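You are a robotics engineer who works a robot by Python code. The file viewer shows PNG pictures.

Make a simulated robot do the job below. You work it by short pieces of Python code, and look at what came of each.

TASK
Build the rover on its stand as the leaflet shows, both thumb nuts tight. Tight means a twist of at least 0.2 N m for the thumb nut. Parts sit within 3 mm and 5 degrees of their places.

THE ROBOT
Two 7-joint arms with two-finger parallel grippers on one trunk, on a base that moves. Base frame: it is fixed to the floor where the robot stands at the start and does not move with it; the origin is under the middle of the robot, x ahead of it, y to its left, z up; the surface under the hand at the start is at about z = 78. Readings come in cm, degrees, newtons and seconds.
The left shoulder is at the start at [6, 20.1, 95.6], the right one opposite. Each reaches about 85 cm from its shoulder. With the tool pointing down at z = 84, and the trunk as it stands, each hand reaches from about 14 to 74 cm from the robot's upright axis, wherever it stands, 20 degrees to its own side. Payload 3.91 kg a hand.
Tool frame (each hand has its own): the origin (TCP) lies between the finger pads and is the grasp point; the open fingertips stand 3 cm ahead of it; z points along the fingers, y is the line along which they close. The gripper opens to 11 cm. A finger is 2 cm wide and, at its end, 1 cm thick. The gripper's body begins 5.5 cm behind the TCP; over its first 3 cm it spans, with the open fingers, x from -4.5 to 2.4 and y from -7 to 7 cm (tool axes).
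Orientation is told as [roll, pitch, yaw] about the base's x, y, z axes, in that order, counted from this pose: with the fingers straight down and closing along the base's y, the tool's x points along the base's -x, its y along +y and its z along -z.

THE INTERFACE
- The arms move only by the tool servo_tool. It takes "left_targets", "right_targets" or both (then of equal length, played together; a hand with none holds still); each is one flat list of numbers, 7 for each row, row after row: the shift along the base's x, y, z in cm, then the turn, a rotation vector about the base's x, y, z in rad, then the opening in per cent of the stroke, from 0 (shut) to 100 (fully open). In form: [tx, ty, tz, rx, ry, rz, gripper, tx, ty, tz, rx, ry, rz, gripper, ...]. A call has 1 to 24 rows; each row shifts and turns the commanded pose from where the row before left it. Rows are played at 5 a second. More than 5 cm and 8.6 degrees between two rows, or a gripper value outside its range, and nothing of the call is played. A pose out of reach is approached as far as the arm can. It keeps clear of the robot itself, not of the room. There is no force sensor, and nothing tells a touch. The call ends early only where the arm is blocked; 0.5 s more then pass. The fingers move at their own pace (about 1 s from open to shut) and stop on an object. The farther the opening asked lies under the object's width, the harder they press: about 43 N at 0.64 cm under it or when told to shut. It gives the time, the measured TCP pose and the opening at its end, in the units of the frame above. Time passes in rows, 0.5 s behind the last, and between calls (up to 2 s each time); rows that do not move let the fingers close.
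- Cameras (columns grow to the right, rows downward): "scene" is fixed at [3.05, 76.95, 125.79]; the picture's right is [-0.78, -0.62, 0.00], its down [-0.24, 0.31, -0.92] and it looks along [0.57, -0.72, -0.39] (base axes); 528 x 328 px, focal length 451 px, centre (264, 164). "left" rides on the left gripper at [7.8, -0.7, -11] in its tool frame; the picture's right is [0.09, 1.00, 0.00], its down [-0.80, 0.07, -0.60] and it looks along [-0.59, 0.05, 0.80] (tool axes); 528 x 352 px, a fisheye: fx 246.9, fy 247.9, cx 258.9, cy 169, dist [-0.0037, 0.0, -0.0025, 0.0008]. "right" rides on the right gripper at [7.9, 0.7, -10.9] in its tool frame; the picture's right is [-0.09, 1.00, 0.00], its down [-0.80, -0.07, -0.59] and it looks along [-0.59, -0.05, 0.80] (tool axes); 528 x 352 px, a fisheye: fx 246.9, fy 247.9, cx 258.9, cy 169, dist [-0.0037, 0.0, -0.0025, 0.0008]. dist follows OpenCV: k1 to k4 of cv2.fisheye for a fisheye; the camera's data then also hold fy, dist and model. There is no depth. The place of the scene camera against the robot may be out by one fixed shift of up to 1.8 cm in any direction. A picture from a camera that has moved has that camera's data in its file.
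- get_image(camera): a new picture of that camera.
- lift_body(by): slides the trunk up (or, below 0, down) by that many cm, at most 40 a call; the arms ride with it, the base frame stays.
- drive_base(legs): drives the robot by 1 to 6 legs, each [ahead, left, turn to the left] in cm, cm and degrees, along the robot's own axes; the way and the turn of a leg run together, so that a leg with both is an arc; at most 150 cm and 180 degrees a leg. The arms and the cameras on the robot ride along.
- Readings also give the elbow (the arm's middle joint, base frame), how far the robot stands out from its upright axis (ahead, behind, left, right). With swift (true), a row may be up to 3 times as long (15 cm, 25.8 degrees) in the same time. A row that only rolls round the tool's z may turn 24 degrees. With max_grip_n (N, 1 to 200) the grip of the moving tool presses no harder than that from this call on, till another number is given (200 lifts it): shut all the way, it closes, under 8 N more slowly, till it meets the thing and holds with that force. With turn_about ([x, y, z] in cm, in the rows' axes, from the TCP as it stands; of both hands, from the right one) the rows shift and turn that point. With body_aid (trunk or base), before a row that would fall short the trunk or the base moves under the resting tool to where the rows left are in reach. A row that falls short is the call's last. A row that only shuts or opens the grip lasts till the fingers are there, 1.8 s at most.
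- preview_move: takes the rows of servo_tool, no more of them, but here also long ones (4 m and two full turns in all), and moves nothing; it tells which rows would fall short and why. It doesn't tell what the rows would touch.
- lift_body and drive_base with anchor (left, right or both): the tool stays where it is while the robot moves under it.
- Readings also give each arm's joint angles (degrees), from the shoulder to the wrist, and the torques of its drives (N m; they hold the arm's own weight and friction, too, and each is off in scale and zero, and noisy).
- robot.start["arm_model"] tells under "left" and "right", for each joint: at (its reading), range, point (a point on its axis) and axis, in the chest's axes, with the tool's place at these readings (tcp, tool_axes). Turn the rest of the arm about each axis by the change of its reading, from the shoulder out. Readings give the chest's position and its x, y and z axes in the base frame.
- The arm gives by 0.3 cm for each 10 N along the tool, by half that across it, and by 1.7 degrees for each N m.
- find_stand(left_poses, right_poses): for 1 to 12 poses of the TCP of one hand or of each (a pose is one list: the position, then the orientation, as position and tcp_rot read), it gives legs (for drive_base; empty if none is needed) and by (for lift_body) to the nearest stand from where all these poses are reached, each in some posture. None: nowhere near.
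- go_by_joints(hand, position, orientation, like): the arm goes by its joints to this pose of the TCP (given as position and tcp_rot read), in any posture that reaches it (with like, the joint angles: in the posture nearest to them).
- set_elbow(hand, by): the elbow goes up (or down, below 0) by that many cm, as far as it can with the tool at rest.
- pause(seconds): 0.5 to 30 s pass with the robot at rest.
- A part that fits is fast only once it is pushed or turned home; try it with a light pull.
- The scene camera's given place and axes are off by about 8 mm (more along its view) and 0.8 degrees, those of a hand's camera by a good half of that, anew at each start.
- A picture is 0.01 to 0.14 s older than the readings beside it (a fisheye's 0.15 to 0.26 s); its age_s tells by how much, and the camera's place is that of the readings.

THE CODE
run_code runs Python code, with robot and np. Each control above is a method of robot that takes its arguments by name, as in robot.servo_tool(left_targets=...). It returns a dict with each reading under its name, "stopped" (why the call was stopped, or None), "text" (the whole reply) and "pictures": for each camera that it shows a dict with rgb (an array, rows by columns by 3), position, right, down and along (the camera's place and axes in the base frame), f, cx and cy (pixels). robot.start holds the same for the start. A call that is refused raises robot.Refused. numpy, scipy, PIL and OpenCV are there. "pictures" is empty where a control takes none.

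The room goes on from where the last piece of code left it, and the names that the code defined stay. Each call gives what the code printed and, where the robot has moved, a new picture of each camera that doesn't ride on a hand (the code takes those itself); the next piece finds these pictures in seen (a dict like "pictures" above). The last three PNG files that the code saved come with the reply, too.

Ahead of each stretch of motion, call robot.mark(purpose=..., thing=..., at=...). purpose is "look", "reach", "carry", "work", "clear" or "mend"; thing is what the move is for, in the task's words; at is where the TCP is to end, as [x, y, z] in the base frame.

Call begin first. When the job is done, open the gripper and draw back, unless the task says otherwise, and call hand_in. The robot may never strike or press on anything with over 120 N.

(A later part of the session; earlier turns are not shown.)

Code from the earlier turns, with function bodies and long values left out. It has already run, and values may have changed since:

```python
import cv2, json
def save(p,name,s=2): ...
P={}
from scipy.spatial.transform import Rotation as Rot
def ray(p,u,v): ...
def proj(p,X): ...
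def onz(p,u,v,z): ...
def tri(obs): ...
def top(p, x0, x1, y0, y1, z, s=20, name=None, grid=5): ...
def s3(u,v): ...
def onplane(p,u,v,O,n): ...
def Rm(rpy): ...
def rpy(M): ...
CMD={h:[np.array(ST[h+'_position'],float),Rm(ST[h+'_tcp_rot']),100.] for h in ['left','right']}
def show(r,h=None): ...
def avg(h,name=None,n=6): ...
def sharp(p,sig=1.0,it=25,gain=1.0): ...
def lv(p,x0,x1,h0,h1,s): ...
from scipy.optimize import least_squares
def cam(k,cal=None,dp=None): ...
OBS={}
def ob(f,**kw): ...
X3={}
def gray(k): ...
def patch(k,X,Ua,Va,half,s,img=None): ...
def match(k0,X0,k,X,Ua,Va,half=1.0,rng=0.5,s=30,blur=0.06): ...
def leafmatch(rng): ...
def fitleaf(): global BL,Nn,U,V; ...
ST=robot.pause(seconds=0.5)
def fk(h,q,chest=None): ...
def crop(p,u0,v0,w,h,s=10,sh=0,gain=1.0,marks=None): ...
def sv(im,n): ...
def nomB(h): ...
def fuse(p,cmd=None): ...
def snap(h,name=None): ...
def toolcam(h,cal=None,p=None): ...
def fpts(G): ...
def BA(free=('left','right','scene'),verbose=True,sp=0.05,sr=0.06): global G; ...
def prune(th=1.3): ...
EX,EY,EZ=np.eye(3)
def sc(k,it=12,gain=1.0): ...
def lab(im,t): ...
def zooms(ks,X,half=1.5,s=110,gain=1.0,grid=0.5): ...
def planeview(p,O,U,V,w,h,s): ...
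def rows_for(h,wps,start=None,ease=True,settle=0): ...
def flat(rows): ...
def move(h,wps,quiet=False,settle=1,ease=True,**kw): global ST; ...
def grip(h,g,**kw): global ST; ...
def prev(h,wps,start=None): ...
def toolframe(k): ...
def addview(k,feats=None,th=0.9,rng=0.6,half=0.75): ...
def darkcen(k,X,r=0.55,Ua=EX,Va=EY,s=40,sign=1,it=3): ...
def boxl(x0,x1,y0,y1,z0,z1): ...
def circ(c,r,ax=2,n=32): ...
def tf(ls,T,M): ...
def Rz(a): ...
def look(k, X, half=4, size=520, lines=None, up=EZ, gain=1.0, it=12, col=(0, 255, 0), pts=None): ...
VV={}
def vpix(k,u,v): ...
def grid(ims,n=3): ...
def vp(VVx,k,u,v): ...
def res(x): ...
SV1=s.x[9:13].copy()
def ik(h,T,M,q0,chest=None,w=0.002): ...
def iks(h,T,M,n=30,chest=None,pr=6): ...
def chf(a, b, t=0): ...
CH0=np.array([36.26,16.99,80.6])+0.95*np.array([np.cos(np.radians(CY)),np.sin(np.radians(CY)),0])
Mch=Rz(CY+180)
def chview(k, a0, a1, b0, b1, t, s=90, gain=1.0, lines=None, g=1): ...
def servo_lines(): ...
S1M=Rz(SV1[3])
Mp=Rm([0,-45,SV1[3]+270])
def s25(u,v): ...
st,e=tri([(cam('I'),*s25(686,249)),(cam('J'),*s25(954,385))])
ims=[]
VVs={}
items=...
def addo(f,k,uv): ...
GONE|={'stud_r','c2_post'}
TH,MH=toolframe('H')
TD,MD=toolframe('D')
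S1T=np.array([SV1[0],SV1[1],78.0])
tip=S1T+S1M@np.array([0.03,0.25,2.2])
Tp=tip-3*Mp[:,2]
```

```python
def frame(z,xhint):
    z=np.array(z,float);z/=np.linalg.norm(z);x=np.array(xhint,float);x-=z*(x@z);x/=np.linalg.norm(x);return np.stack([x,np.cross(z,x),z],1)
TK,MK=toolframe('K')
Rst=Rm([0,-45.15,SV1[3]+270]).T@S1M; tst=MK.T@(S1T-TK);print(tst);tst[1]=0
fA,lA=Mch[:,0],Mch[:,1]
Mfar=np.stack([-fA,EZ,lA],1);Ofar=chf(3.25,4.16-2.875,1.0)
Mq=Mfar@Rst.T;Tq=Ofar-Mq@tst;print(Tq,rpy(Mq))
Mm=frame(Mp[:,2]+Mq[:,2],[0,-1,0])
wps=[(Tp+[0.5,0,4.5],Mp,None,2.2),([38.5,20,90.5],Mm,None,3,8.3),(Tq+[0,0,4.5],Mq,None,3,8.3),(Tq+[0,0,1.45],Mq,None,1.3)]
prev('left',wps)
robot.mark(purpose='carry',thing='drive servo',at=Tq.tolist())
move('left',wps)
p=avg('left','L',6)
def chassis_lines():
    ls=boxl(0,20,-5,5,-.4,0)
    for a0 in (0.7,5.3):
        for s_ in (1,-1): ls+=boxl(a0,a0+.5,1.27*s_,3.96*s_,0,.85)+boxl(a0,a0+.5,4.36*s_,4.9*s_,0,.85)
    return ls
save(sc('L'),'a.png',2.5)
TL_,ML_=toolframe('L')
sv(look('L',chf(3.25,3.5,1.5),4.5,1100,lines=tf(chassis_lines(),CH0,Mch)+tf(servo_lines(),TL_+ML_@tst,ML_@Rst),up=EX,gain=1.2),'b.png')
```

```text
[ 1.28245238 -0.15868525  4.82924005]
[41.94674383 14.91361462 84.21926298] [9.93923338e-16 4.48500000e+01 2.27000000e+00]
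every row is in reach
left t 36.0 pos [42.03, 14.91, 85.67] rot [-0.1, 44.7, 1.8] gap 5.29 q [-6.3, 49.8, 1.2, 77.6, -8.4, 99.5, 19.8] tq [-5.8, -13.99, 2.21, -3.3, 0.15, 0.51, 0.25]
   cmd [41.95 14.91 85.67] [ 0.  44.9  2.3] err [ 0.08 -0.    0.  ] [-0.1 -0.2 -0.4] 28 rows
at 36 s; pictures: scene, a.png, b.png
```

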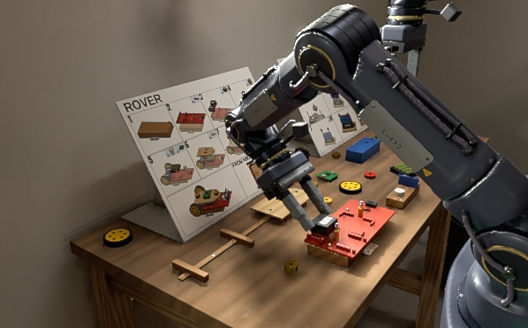

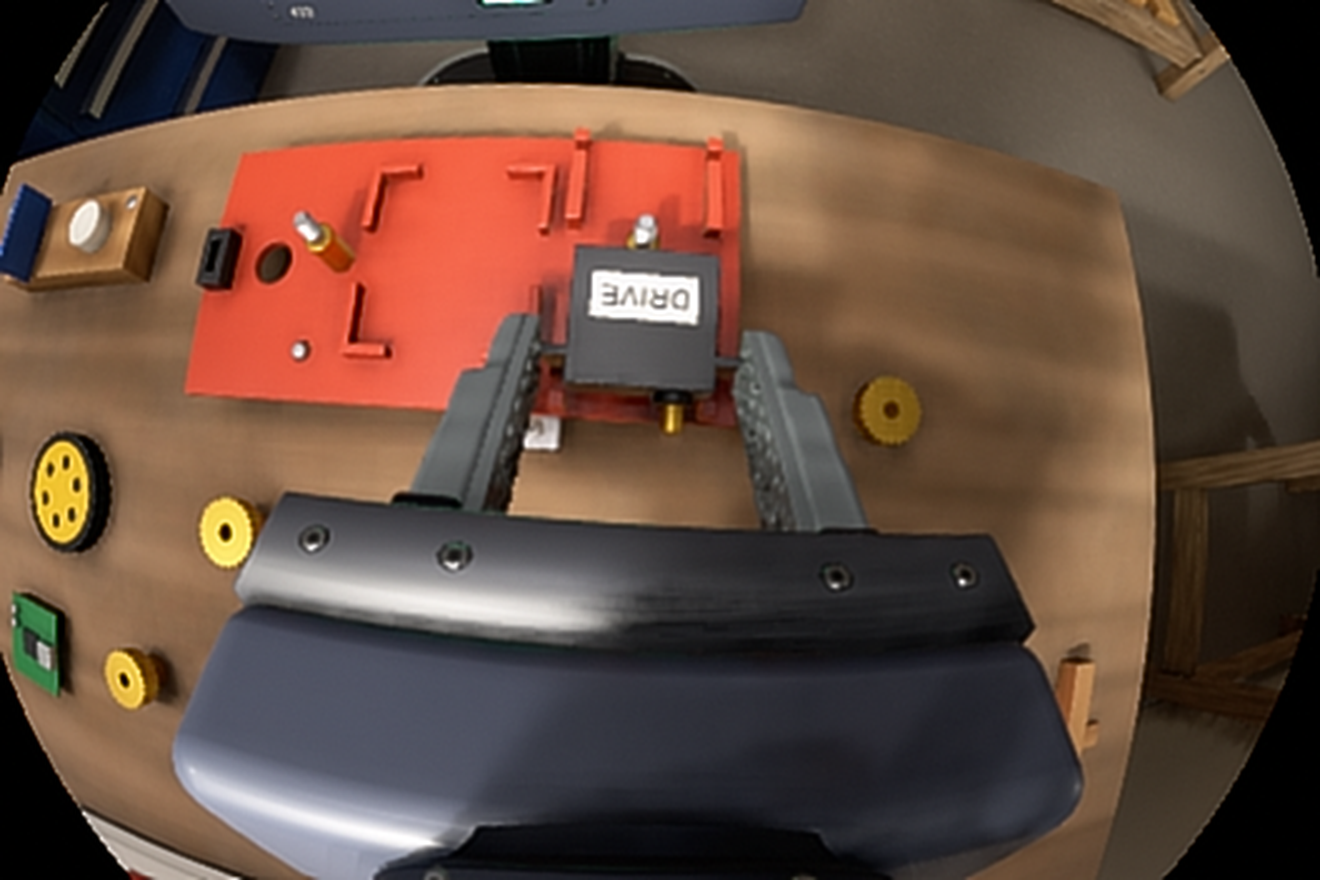

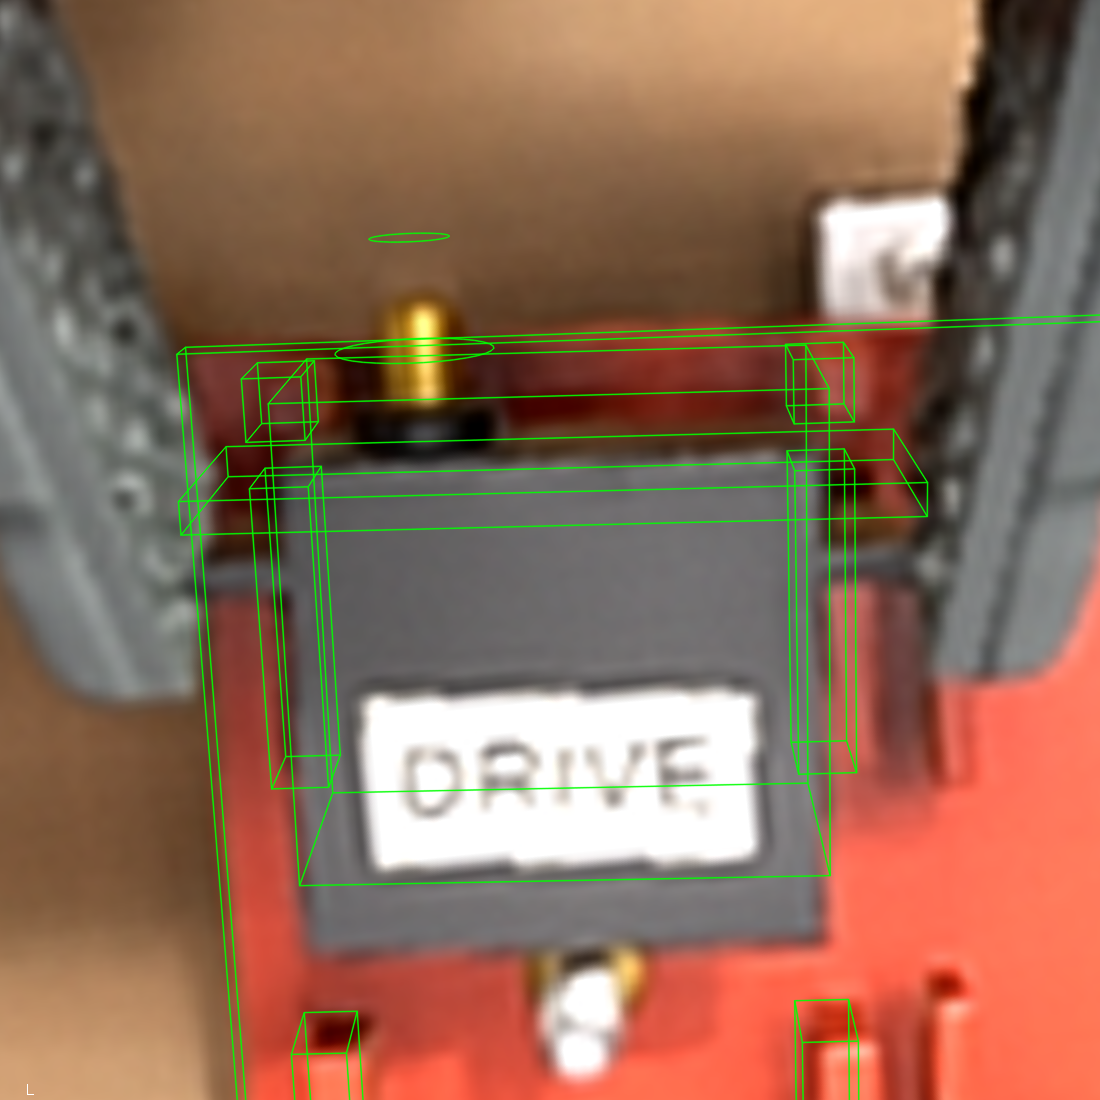

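```python
VL=dict(VV)
def vq(VVx,k,u,v):
    vc,c=VVx[k];return proj(c,c['position']+ray(vc,u,v)*10)
def fitpose(obs,T0,M0,prior=None):
    # obs: (camdict, uv, model point)
    def r(x):
        M=Rot.from_rotvec(np.radians(x[3:])).as_matrix()@M0
        e=[(proj(c,M@np.array(X,float)+T0+x[:3])-uv)/0.4 for c,uv,X in obs]
        if prior is not None: e.append(x/np.array(prior))
        return np.concatenate(e)
    s=least_squares(r,np.zeros(6),loss='soft_l1',f_scale=2);sd=np.sqrt(np.diag(np.linalg.inv(s.jac.T@s.jac)))
    print('d',np.round(s.x,2),'sd',np.round(sd,2),'rms px',np.round(np.sqrt((s.fun[:2*len(obs)]**2).mean())*.4,2))
    return T0+s.x[:3],Rot.from_rotvec(np.radians(s.x[3:])).as_matrix()@M0
c=cam('L')
obs=[(c,vq(VL,'L',u,v),X) for u,v,X in [(282,468,(2,1,3.7)),(820,450,(-2,1,3.7)),(308,955,(2,1,0)),(827,940,(-2,1,0)),(290,577,(2,1,2.875)),(823,562,(-2,1,2.875)),(420,296,(1.03,0,4.95)),(427,412,(1.03,0,4.0))]]
Ts,Ms=fitpose(obs,TL_+ML_@tst,ML_@Rst)
print(ST['text'])
print('flange centre before/after (chassis)',Mch.T@(TL_+ML_@(tst+Rst@[0,.3,2.875])-CH0),Mch.T@(Ts+Ms@[0,.3,2.875]-CH0))
avg('scene','sL',4);avg('right','rL',4)
sv(np.hstack([look('L',chf(3.25,3.5,2.5),4,520,lines=tf(servo_lines(),Ts,Ms),up=EX,gain=1.2),look('sL',chf(3.25,3.5,2.5),5,520,lines=tf(servo_lines(),Ts,Ms),gain=1.5),look('rL',chf(3.25,3.5,2.5),5,520,lines=tf(servo_lines(),Ts,Ms),gain=1.5)]),'a.png')
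sv(np.hstack([crop(P['K'],205,95,105,95,7,10,2),crop(P['L'],205,85,105,95,7,10,1.3)]),'b.png')
```

```text
d [-0.67 -0.06 -0.03 -1.54  7.55  0.48] sd [0.02 0.03 0.09 1.69 1.19 0.42] rms px 0.25
t: 36.0
left_position: [42.03, 14.91, 85.67]
left_tcp_rot: [-0.1, 44.7, 1.8]
left_finger_gap: 5.29
left_joint angles: [-6.3, 49.8, 1.2, 77.6, -8.4, 99.5, 19.8]
left_joint torques: [-5.8, -13.99, 2.21, -3.3, 0.15, 0.51, 0.25]
left_elbow: [31.45, 24.73, 117.25]
right_position: [36.6, -9.22, 106.8]
right_tcp_rot: [0.0, 0.1, 0.0]
right_finger_gap: 10.98
right_joint angles: [-29.3, 11.3, 6.6, 91.4, -17.4, 89.5, 38.0]
right_joint torques: [-3.35, -7.88, 3.51, -4.31, -0.13, 0.06, -0.09]
right_elbow: [11.69, -28.12, 127.78]
left joints allow a turn about the tool's z of: [220.0, -190.0]
trunk travel left (down, up): [-40.0, 19.0]
robot x, y, heading: [-0.3, 0.16, -0.0]
stands out: [62.3, 28.7, 31.7, 36.0]
chest position: [0.17, -0.08, 95.47]
chest axes: [[1.0, 0.0, -0.002], [0.0, 1.0, 0.0], [0.002, 0.0, 1.0]]
flange centre before/after (chassis) [3.34426654 4.30362079 2.7922287 ] [3.34730218 3.64584514 2.38026498]
at 36 s; pictures: a.png, b.png
```

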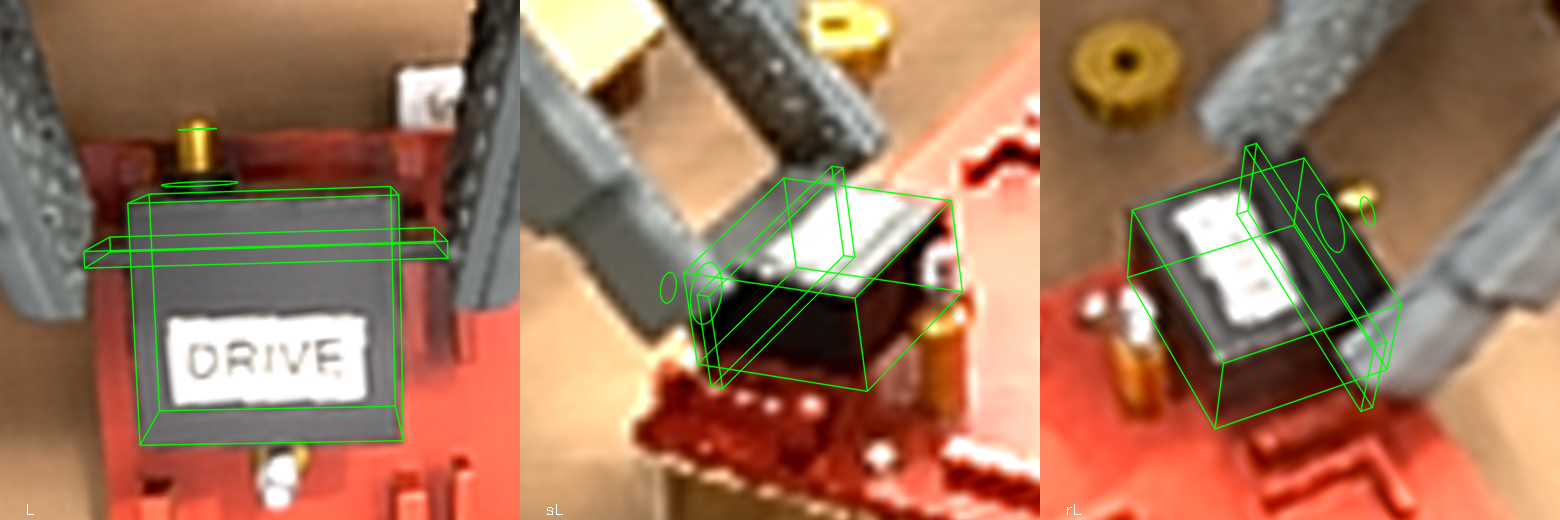

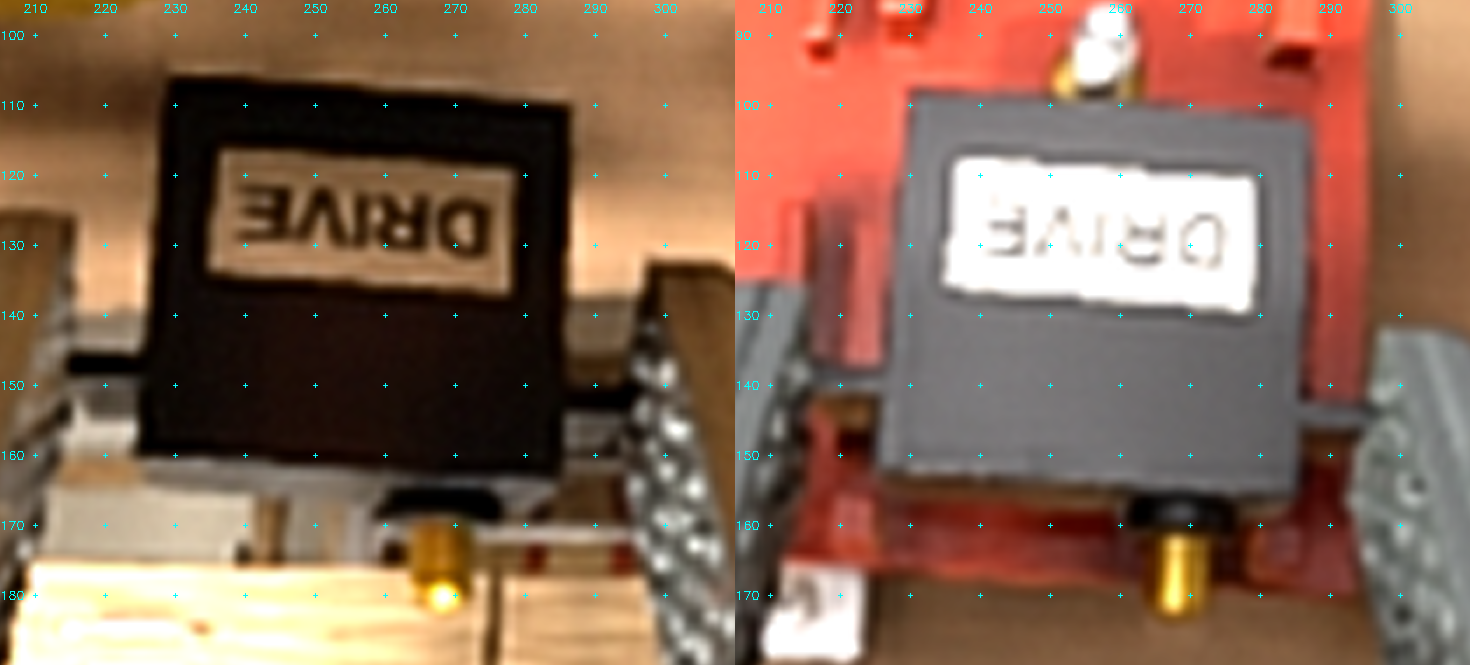

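```python
# chassis features now fixed on the stand
def cpt(name,k,X,dark=None):
    addo(name,k,proj(cam(k),X));X3[name]=np.array(X,float)
Xc,_=darkcen('H',chf(16.8,0),1.1);print(Mch.T@(Xc-CH0),_)
for k in ['E','L','rL','sL']:
    if k=='E': continue
    X,d=darkcen(k,Xc,1.15);print(k,np.round(Mch.T@(X-CH0),2),d)
sv(np.vstack([chview('L',-1,21,-6,6,0,70),chview('H',-1,21,-6,6,0,70)]),'a.png')
sv(np.hstack([chview('L',-0.5,8.5,-5.5,5.5,.85,85),chview('I',-0.5,8.5,-5.5,5.5,.85,85)]),'b.png')
```

```text
[16.80626908  0.13413288  0.        ] 1.6500225
L [16.9   0.05  0.  ] 1.6090721
rL [16.82  0.08  0.  ] 1.5994579
sL [17.22  0.45  0.  ] 1.4014966
at 36 s; pictures: a.png, b.png
```

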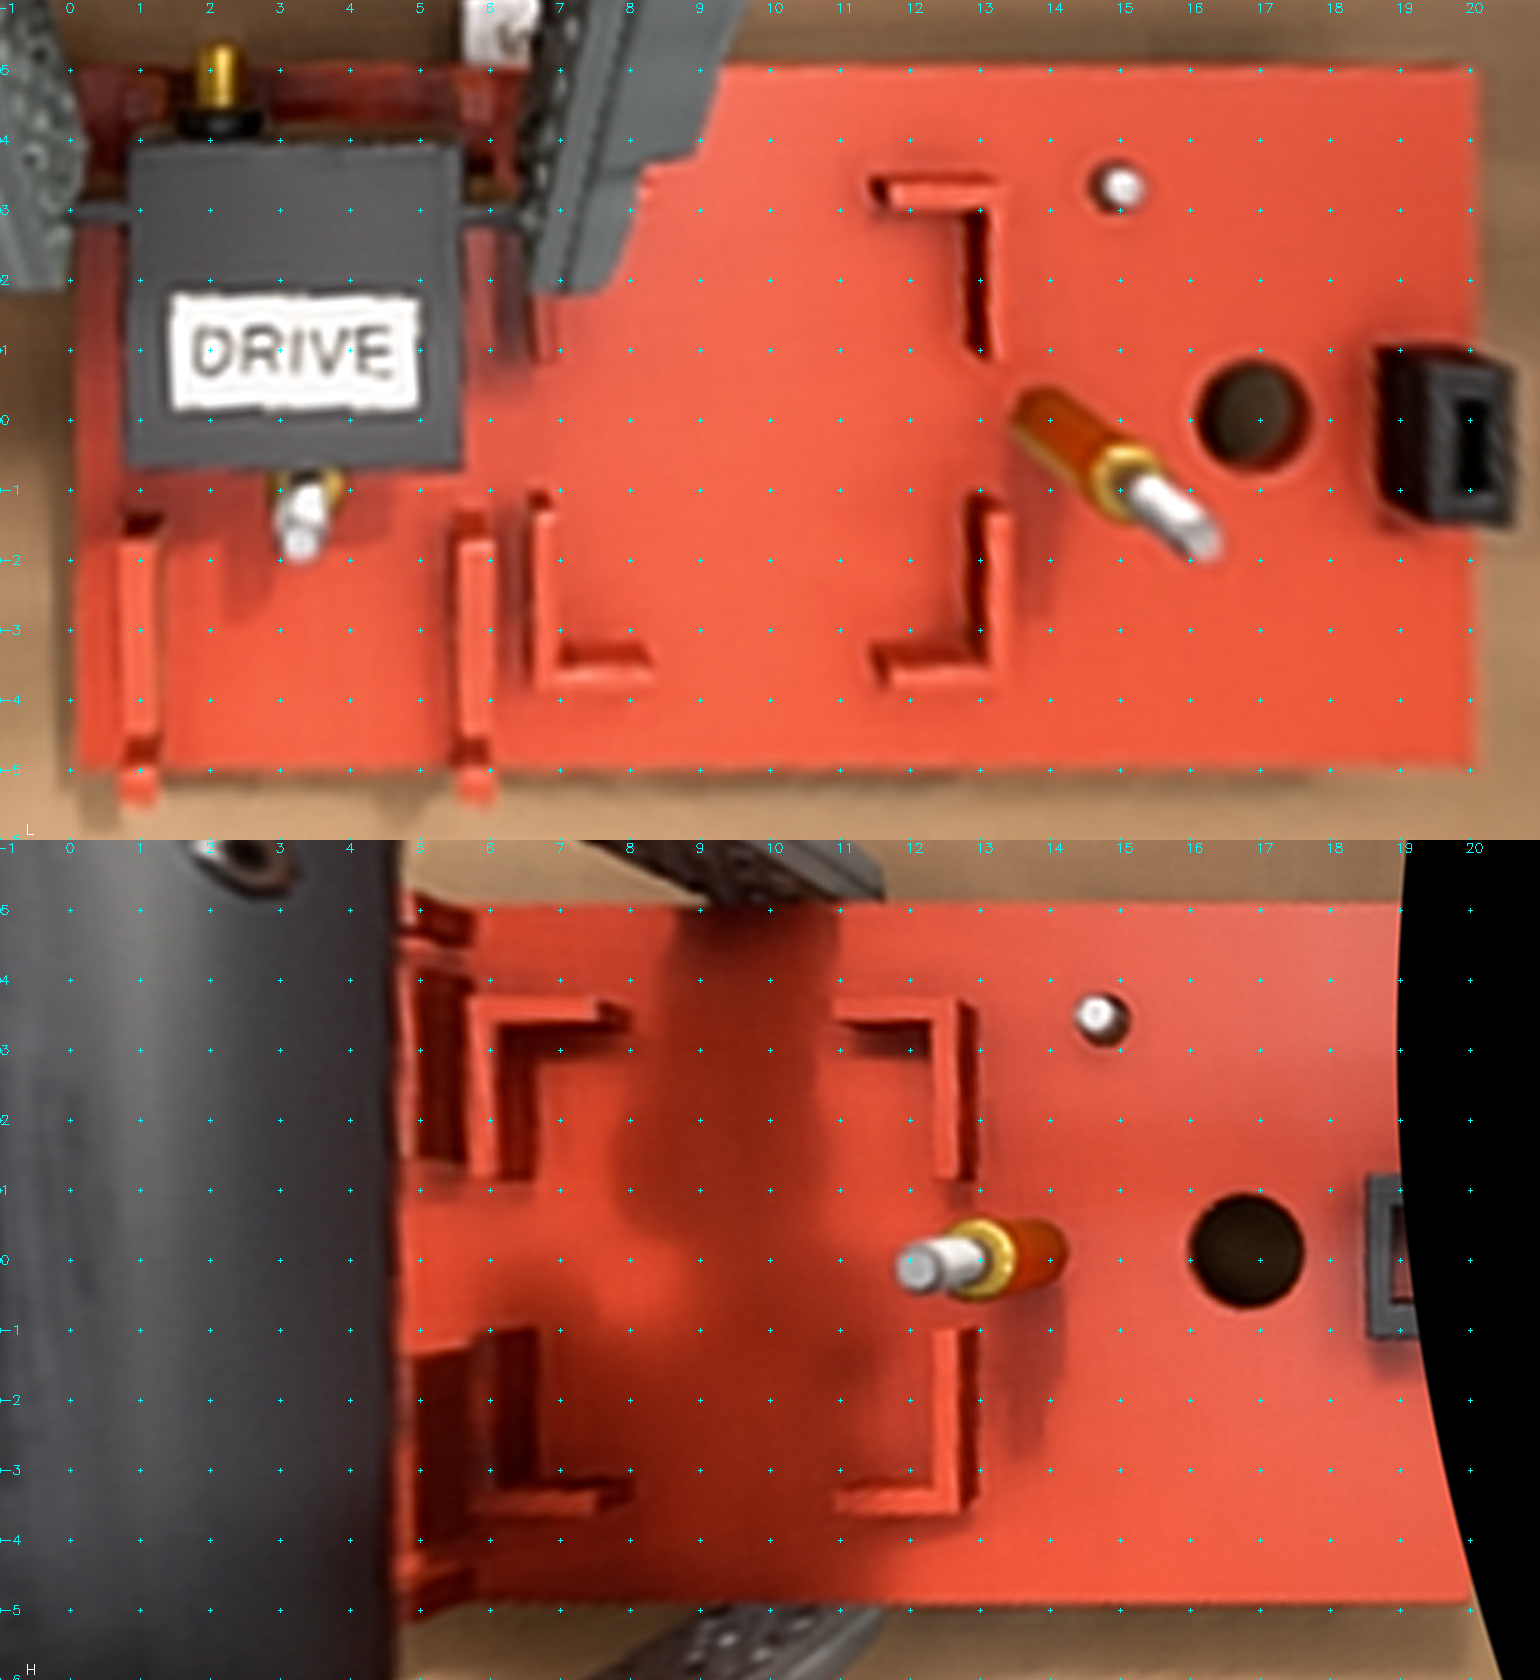

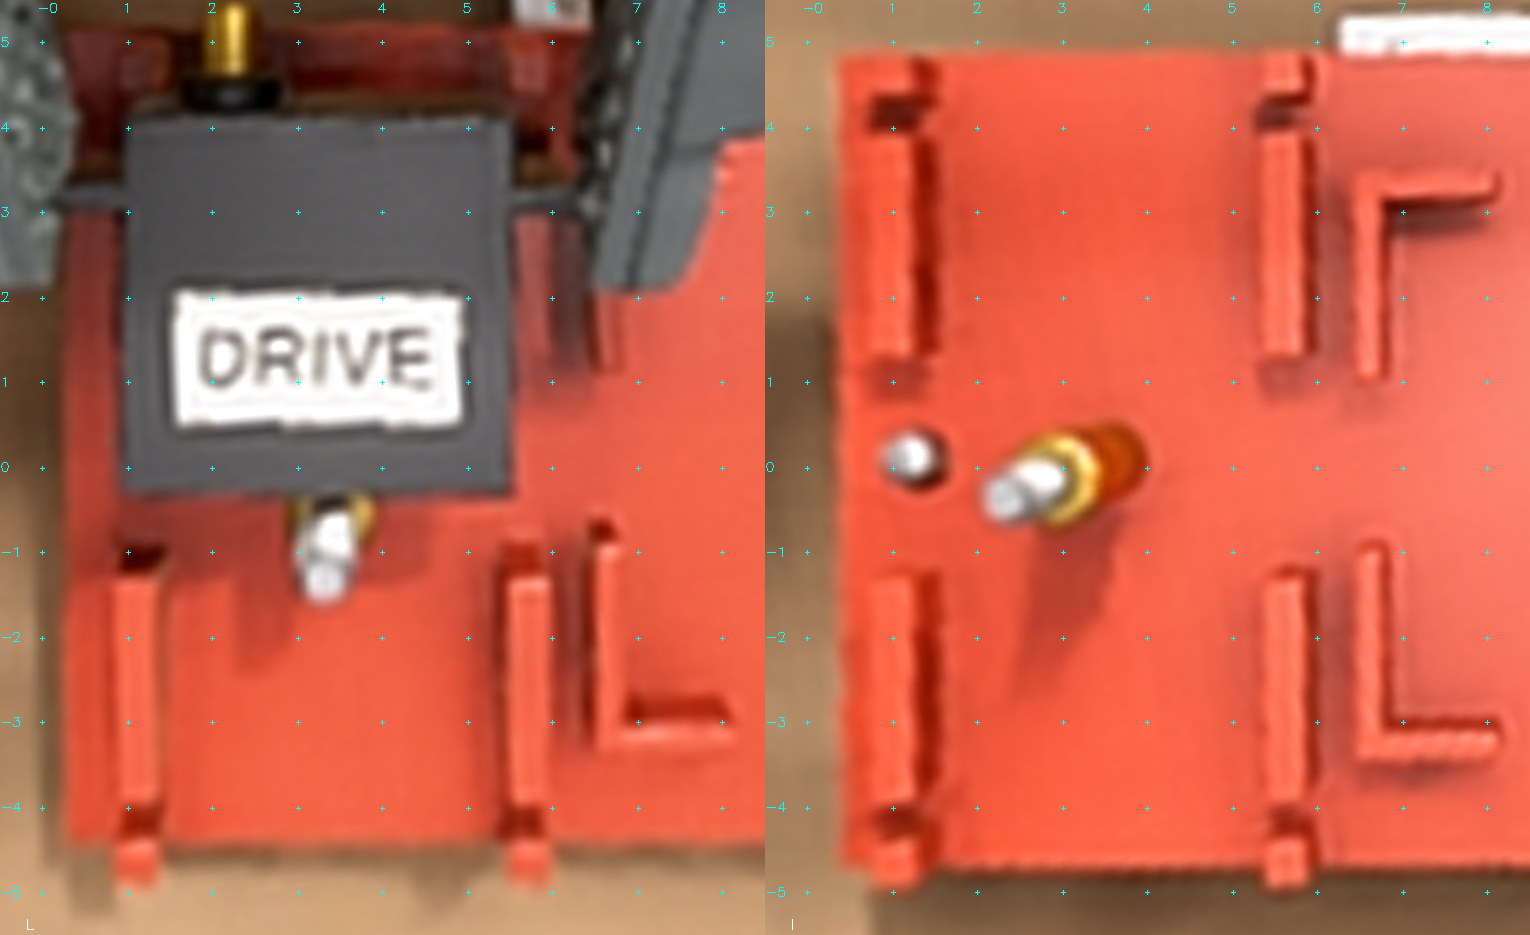

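```python
def edge(k,A,B,n,rng=0.25,sign=0,ch=None,N=24,step=0.01,img=None):
    # mean profile across the segment A-B along n; returns offset of the steepest change
    A,B,n=map(lambda v:np.array(v,float),(A,B,n));t=np.arange(-rng,rng+1e-9,step)
    X=A+(B-A)*np.linspace(0,1,N)[:,None,None]+n*t[None,:,None]
    uv=proj(cam(k),X).astype(np.float32);im=P[k].get('f32',P[k]['rgb']).astype(np.float32)
    pr=cv2.remap(im,uv[...,0],uv[...,1],cv2.INTER_CUBIC).mean(0)
    from scipy.ndimage import gaussian_filter1d as gf
    d=gf(pr,3,axis=0,order=1,mode='nearest')
    g=np.linalg.norm(d,axis=1) if sign==0 else sign*(d.sum(1) if ch is None else d@np.array(ch,float))
    i=g.argmax();w=np.clip(g-0.6*g[i],0,None);lo=i;hi=i
    while lo>0 and w[lo-1]>0: lo-=1
    while hi<len(w)-1 and w[hi+1]>0: hi+=1
    return float((w[lo:hi+1]*t[lo:hi+1]).sum()/max(w[lo:hi+1].sum(),1e-9))
def ea(k,a,b0,b1,t,**kw): return round(a+edge(k,chf(a,b0,t),chf(a,b1,t),fA,**kw),3)
def eb(k,b,a0,a1,t,**kw): return round(b+edge(k,chf(a0,b,t),chf(a1,b,t),lA,**kw),3)
print('cam',Mch.T@(cam('L')['position']-CH0))
t=3.45
print('sides',ea('L',1.35,1,1.8,t),ea('L',1.35,2.5,3.3,t),ea('L',5.35,1,1.8,t),ea('L',5.35,2.5,3.3,t))
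print('bottom',eb('L',0.8,1.6,2.6,t),eb('L',0.8,4.1,5.1,t),'top',eb('L',4.5,1.5,2,t,sign=-1,ch=[0,0,1]),eb('L',4.5,4.1,5.1,t,sign=-1,ch=[0,0,1]))
print('chassis',ea('L',0.08,-4,-2,0),ea('L',20.1,-4,-2,0),eb('L',-5,1.8,5,0),eb('L',-5,14,19,0),eb('L',5,10,12,0),eb('L',5,16,19,0))
sv(chview('L',0,7,0,6.5,t,170,1.4,g=0.5),'a.png')
```

```text
cam [ 3.91406136  7.82719586 18.98253682]
sides 1.31 1.35 5.308 5.337
bottom 0.844 0.809 top 4.635 4.654
chassis 0.072 20.061 -4.983 -4.964 5.057 5.05
at 36 s; pictures: a.png
```

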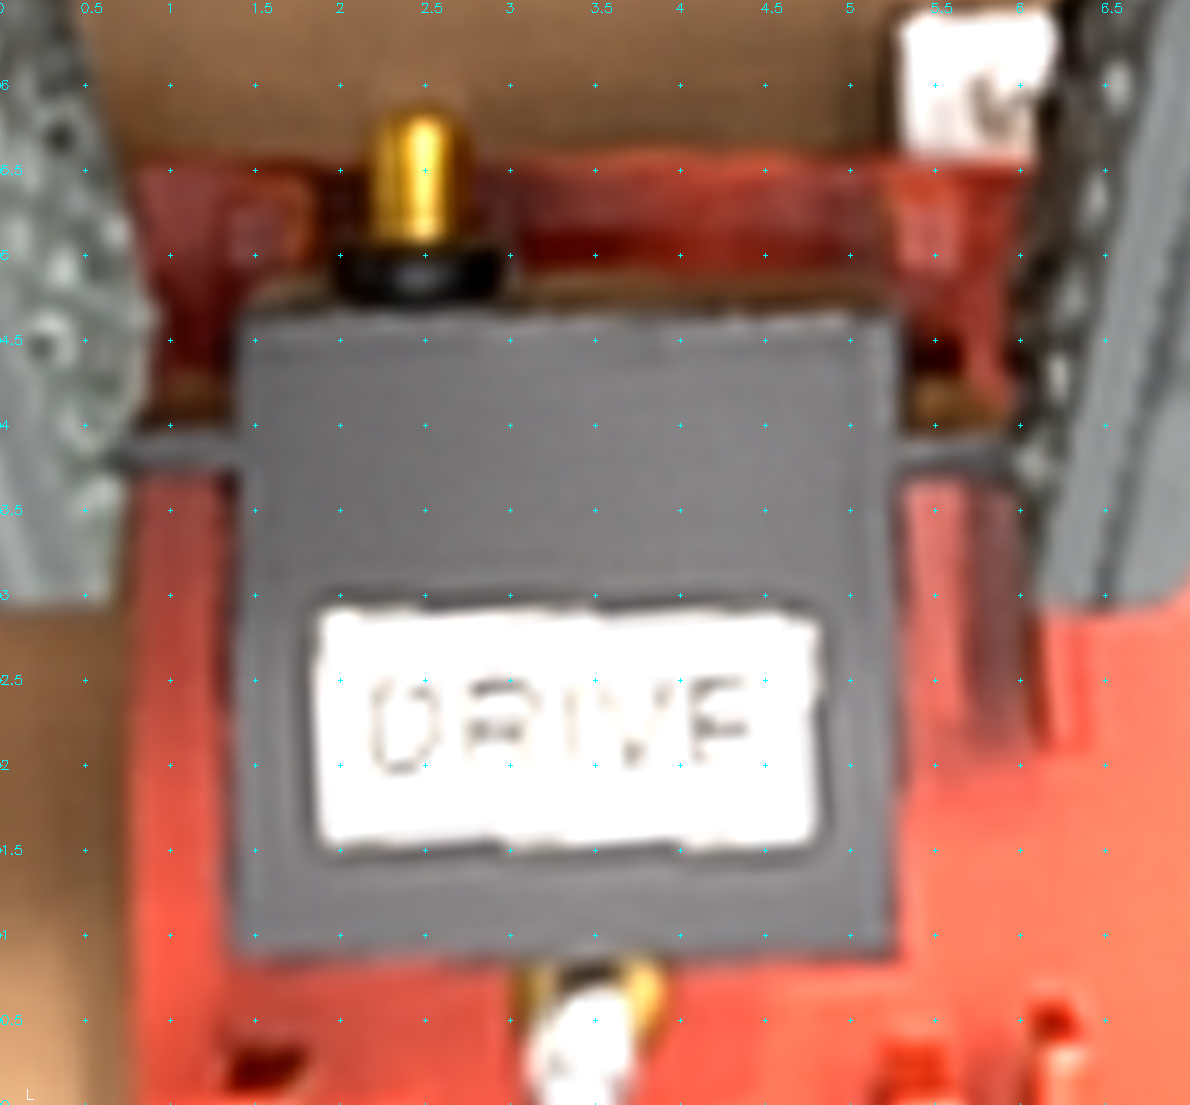

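```python
TK,MK=toolframe('K');TL_,ML_=toolframe('L')
def sview(k,T,M,t,s=130,gain=1.3,l0=-3,l1=3,h0=-1,h1=5.6):
    im=planeview(sc(k,15,gain),T+M@np.array([l1,t,h1]),-M[:,0],-M[:,2],l1-l0,h1-h0,s).copy()
    for h in np.arange(h0,h1,.5):
        cv2.putText(im,'%g'%h,(0,int((h1-h)*s)+4),0,0.45,(0,255,255),1)
        for l in np.arange(l0,l1,.5): cv2.drawMarker(im,(int(round((l1-l)*s)),int(round((h1-h)*s))),(0,255,255),cv2.MARKER_CROSS,5,1)
    return lab(im,k)
tK=tst.copy();tL=tst+Rst@np.array([0,0,-0.58])
sv(np.hstack([sview('K',TK+MK@tK,MK@Rst,1,gain=2.6),sview('L',TL_+ML_@tL,ML_@Rst,1,gain=1.6)]),'a.png')
```

```text
at 36 s; pictures: a.png
```

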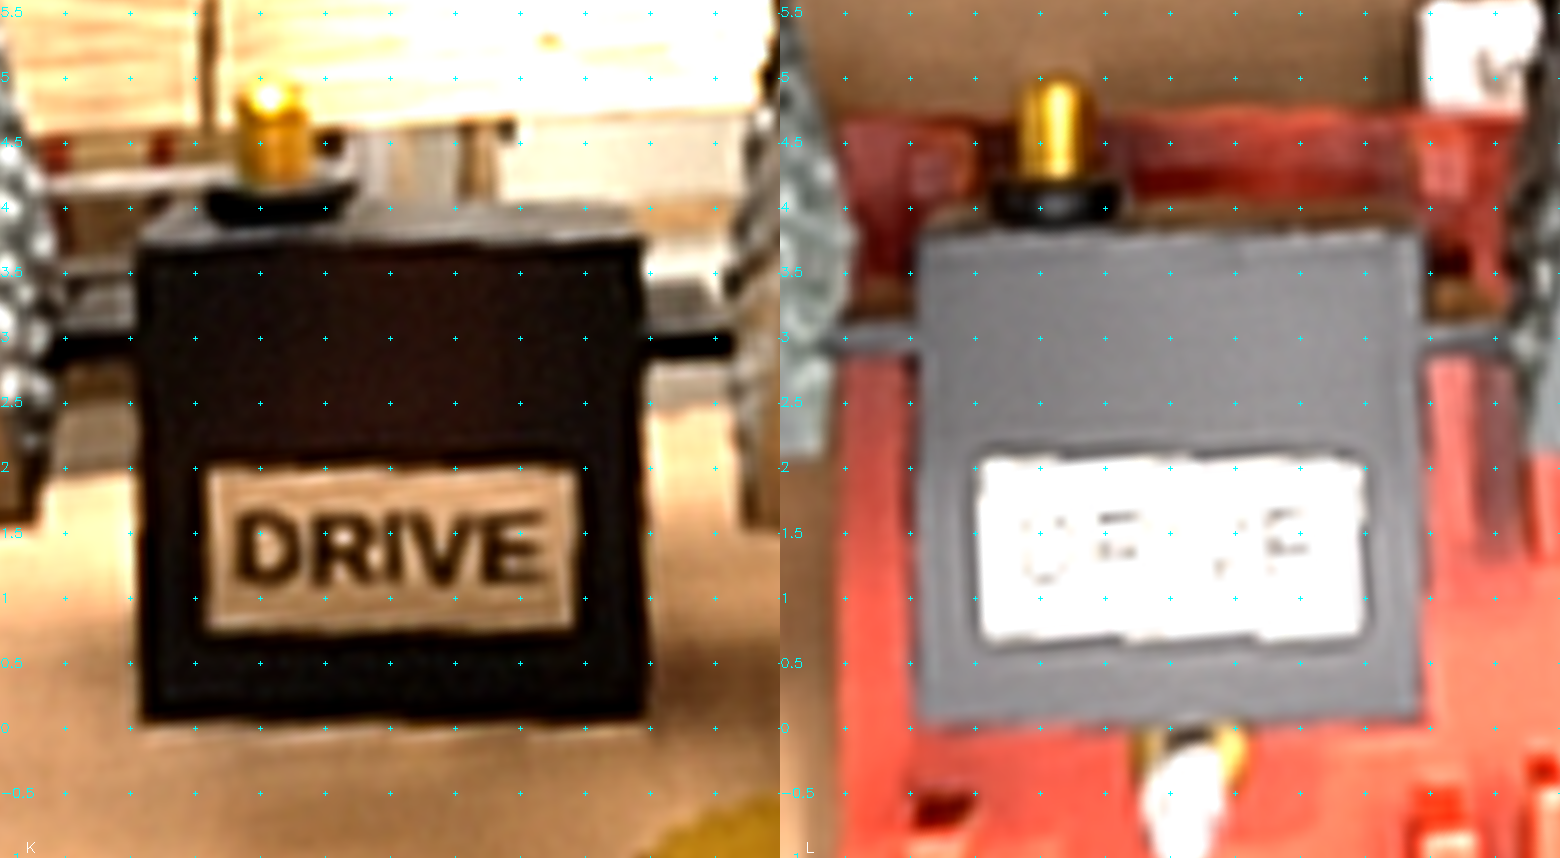

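```python
def adjust(h,d,rv=(0,0,0),about=None):
    p,M,g=CMD[h];Rr=Rot.from_rotvec(np.radians(rv)).as_matrix();c=p if about is None else np.array(about,float)
    return c+Rr@(p-c)+np.array(d,float),Rr@M
q_,M_=adjust('left',fA*.08+lA*.42-EZ*.4,(0,-1.5,0.6),chf(3.33,3.8,2.45))
move('left',[(q_,M_,None,0.3,2)])
p=avg('left','M',6)
def meas_far(k,t):
    ch=dict(a0=ea(k,0.05,-4,-2,0),a1=ea(k,20.05,-4,-2,0),bn0=eb(k,-5,1.8,5,0),bn1=eb(k,-5,14,19,0),bf0=eb(k,5,10,12,0),bf1=eb(k,5,16,19,0));print(ch)
    print('sides',ea(k,1.38,1.5,2.3,t),ea(k,1.38,3,3.7,t),ea(k,5.38,1.5,2.3,t),ea(k,5.38,3,3.7,t))
    print('bottom',eb(k,1.25,1.6,2.6,t),eb(k,1.25,4.1,5.1,t),'top',eb(k,5,1.5,2,t,sign=-1,ch=[0,0,1]),eb(k,5,4.1,5.1,t,sign=-1,ch=[0,0,1]))
meas_far('M',3.05)
sv(np.hstack([chview('M',0,7,-5.2,6.5,3.05,110,1.4,g=0.5),chview('M',0,7,-5.2,6.5,.88,110,1.4,g=0.5)]),'a.png')
```

```text
left t 36.7 pos [42.36, 14.78, 85.39] rot [0.1, 43.3, 3.1] gap 5.29 q [-6.2, 49.6, 1.0, 77.7, -8.4, 98.0, 20.4] tq [-6.11, -14.7, 1.96, -3.25, 0.2, 0.47, 0.3]
   cmd [42.3  14.87 85.32] [-0.1 43.4  2.8] err [ 0.06 -0.09  0.07] [ 0.1 -0.   0.2] 3 rows
{'a0': 0.184, 'a1': 19.965, 'bn0': -5.089, 'bn1': -4.892, 'bf0': 5.218, 'bf1': 5.21}
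sides 1.422 1.484 5.434 5.439
bottom 1.194 1.217 top 4.945 5.031
at 37 s; pictures: scene, a.png
```

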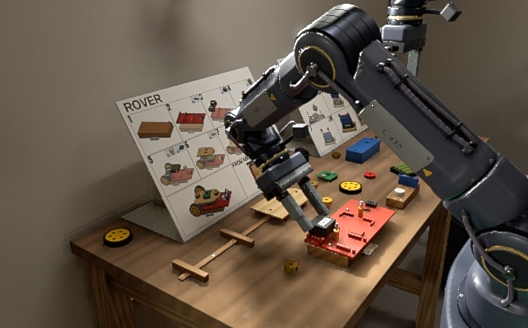

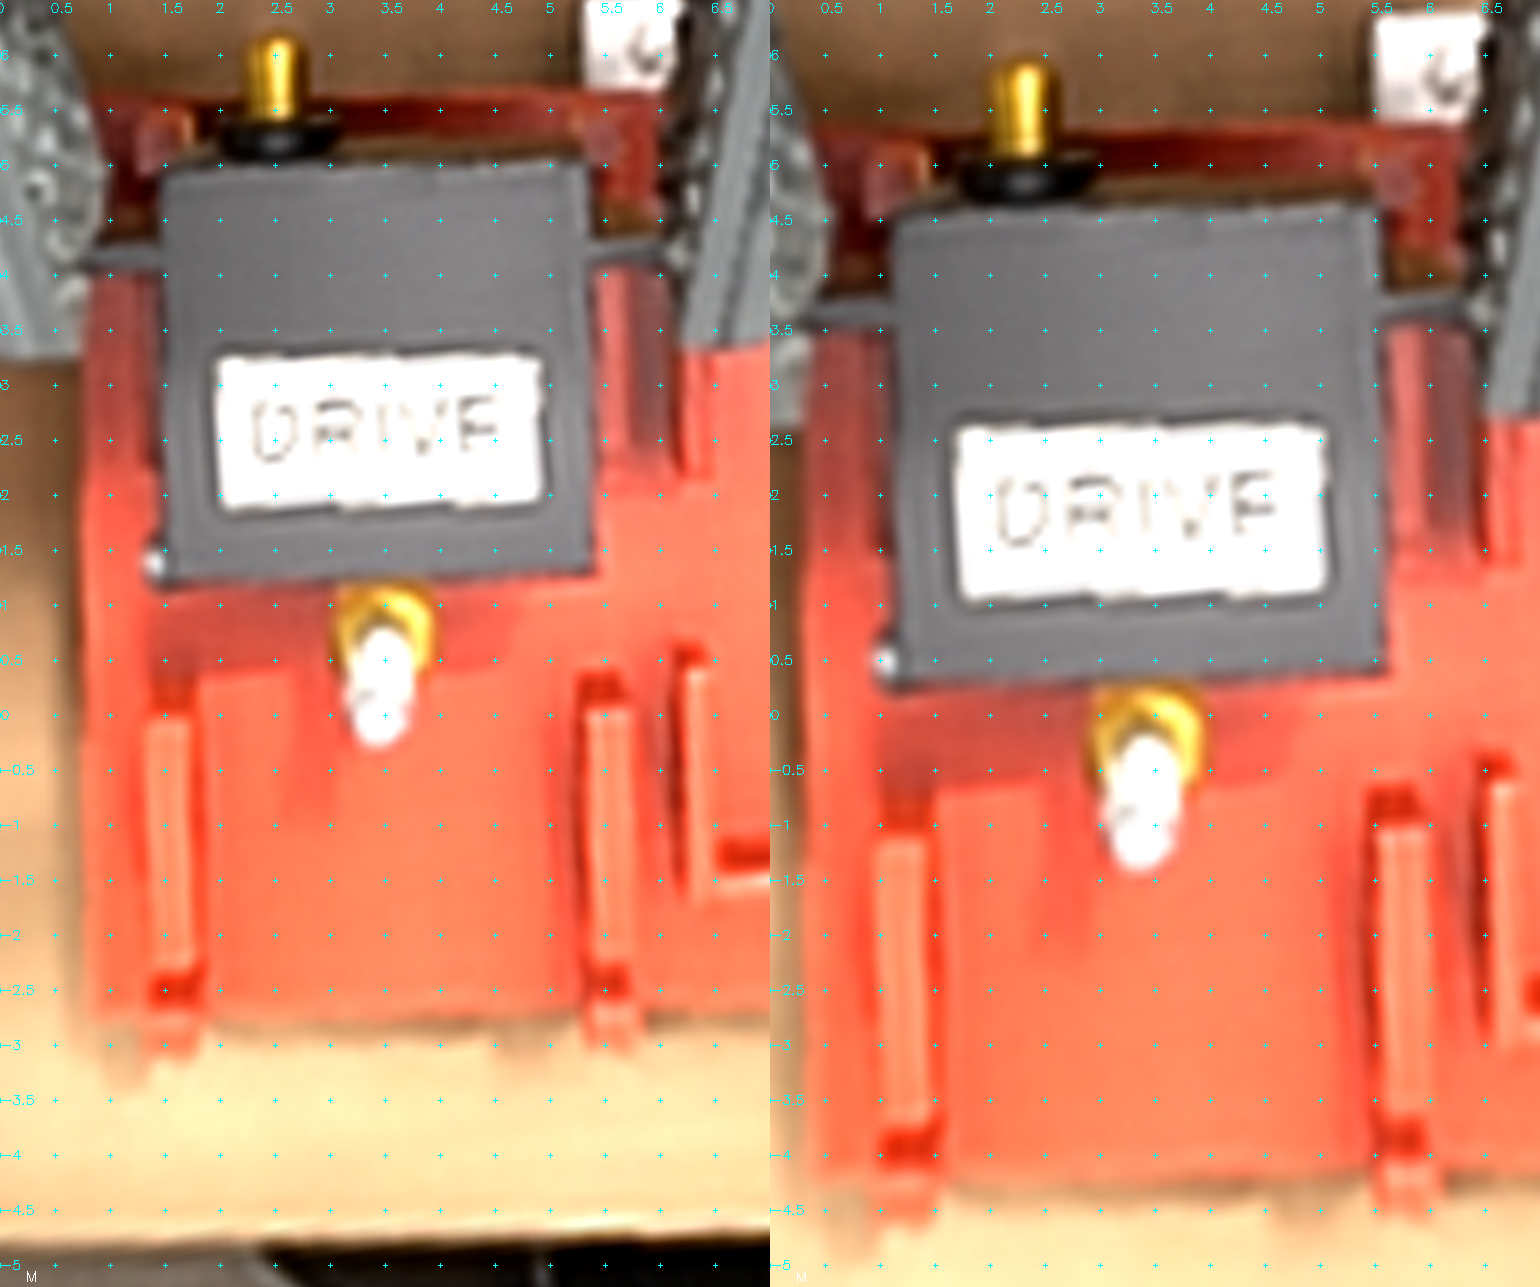

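```python
ST=robot.pause(seconds=0.5);show(ST,'left')
p=avg('left','M',6)
meas_far('M',3.05)
sv(np.hstack([chview('M',0,7,-5.2,6.5,3.05,110,1.3,g=0.5),chview('M',0,7,-5.2,6.5,.88,110,1.3,g=0.5)]),'a.png')
```

```text
left t 37.2 pos [42.35, 14.77, 85.39] rot [0.1, 43.3, 3.1] gap 5.29 q [-6.2, 49.6, 1.0, 77.8, -8.3, 98.0, 20.4] tq [-5.76, -14.31, 2.29, -3.64, 0.2, 0.56, 0.2]
{'a0': 0.105, 'a1': 20.08, 'bn0': -5.027, 'bn1': -4.935, 'bf0': 5.061, 'bf1': 5.083}
sides 1.459 1.479 5.447 5.458
bottom 1.171 1.207 top 4.942 5.021
at 37 s; pictures: scene, a.png
```

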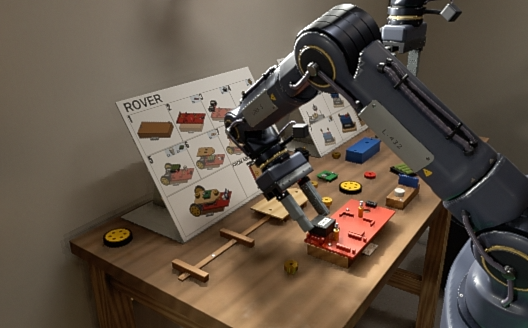

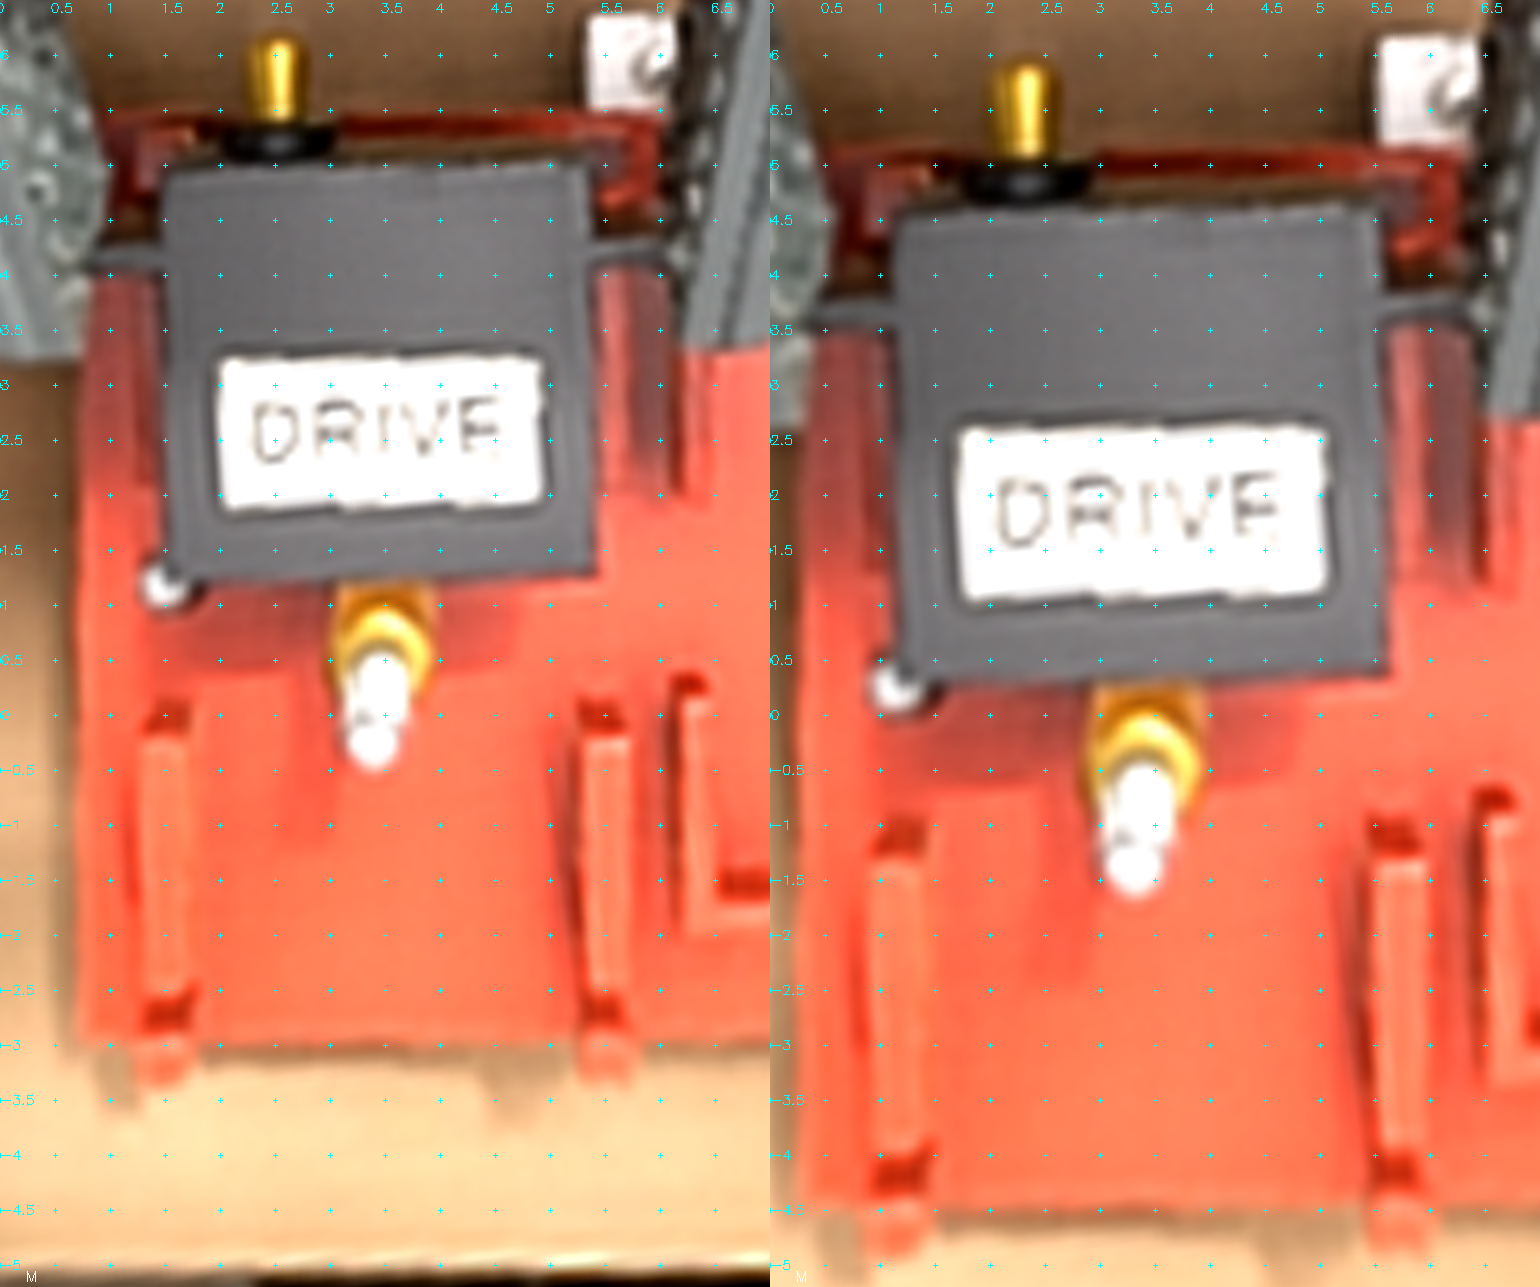

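```python
q_,M_=adjust('left',lA*.03-EZ*.08,(0,0,-0.45),chf(3.45,4.2,2.0))
move('left',[(q_,M_,None,0.3,2),(q_-[0,0,0.5],M_,None,0.17)],settle=3)
p=avg('left','N',6)
meas_far('N',2.5)
sv(np.hstack([chview('N',0,7,-2,6.5,2.5,110,1.3,g=0.5),crop(P['N'],205,85,105,117,8,10,1.3)[:935]]),'a.png')
```

```text
left t 38.7 pos [42.32, 14.81, 84.75] rot [0.1, 43.3, 2.5] gap 5.29 q [-6.1, 50.2, 0.9, 77.9, -8.7, 97.2, 20.0] tq [-5.85, -14.57, 2.19, -2.93, 0.21, 0.83, 0.24]
   cmd [42.33 14.86 84.74] [-0.1 43.4  2.4] err [-0.01 -0.05  0.01] [ 0.1 -0.   0. ] 7 rows
{'a0': 0.003, 'a1': 20.023, 'bn0': -5.149, 'bn1': -5.094, 'bf0': 4.91, 'bf1': 4.917}
sides 1.378 1.378 5.33 5.345
bottom 1.141 1.122 top 4.875 4.919
at 39 s; pictures: scene, a.png
```

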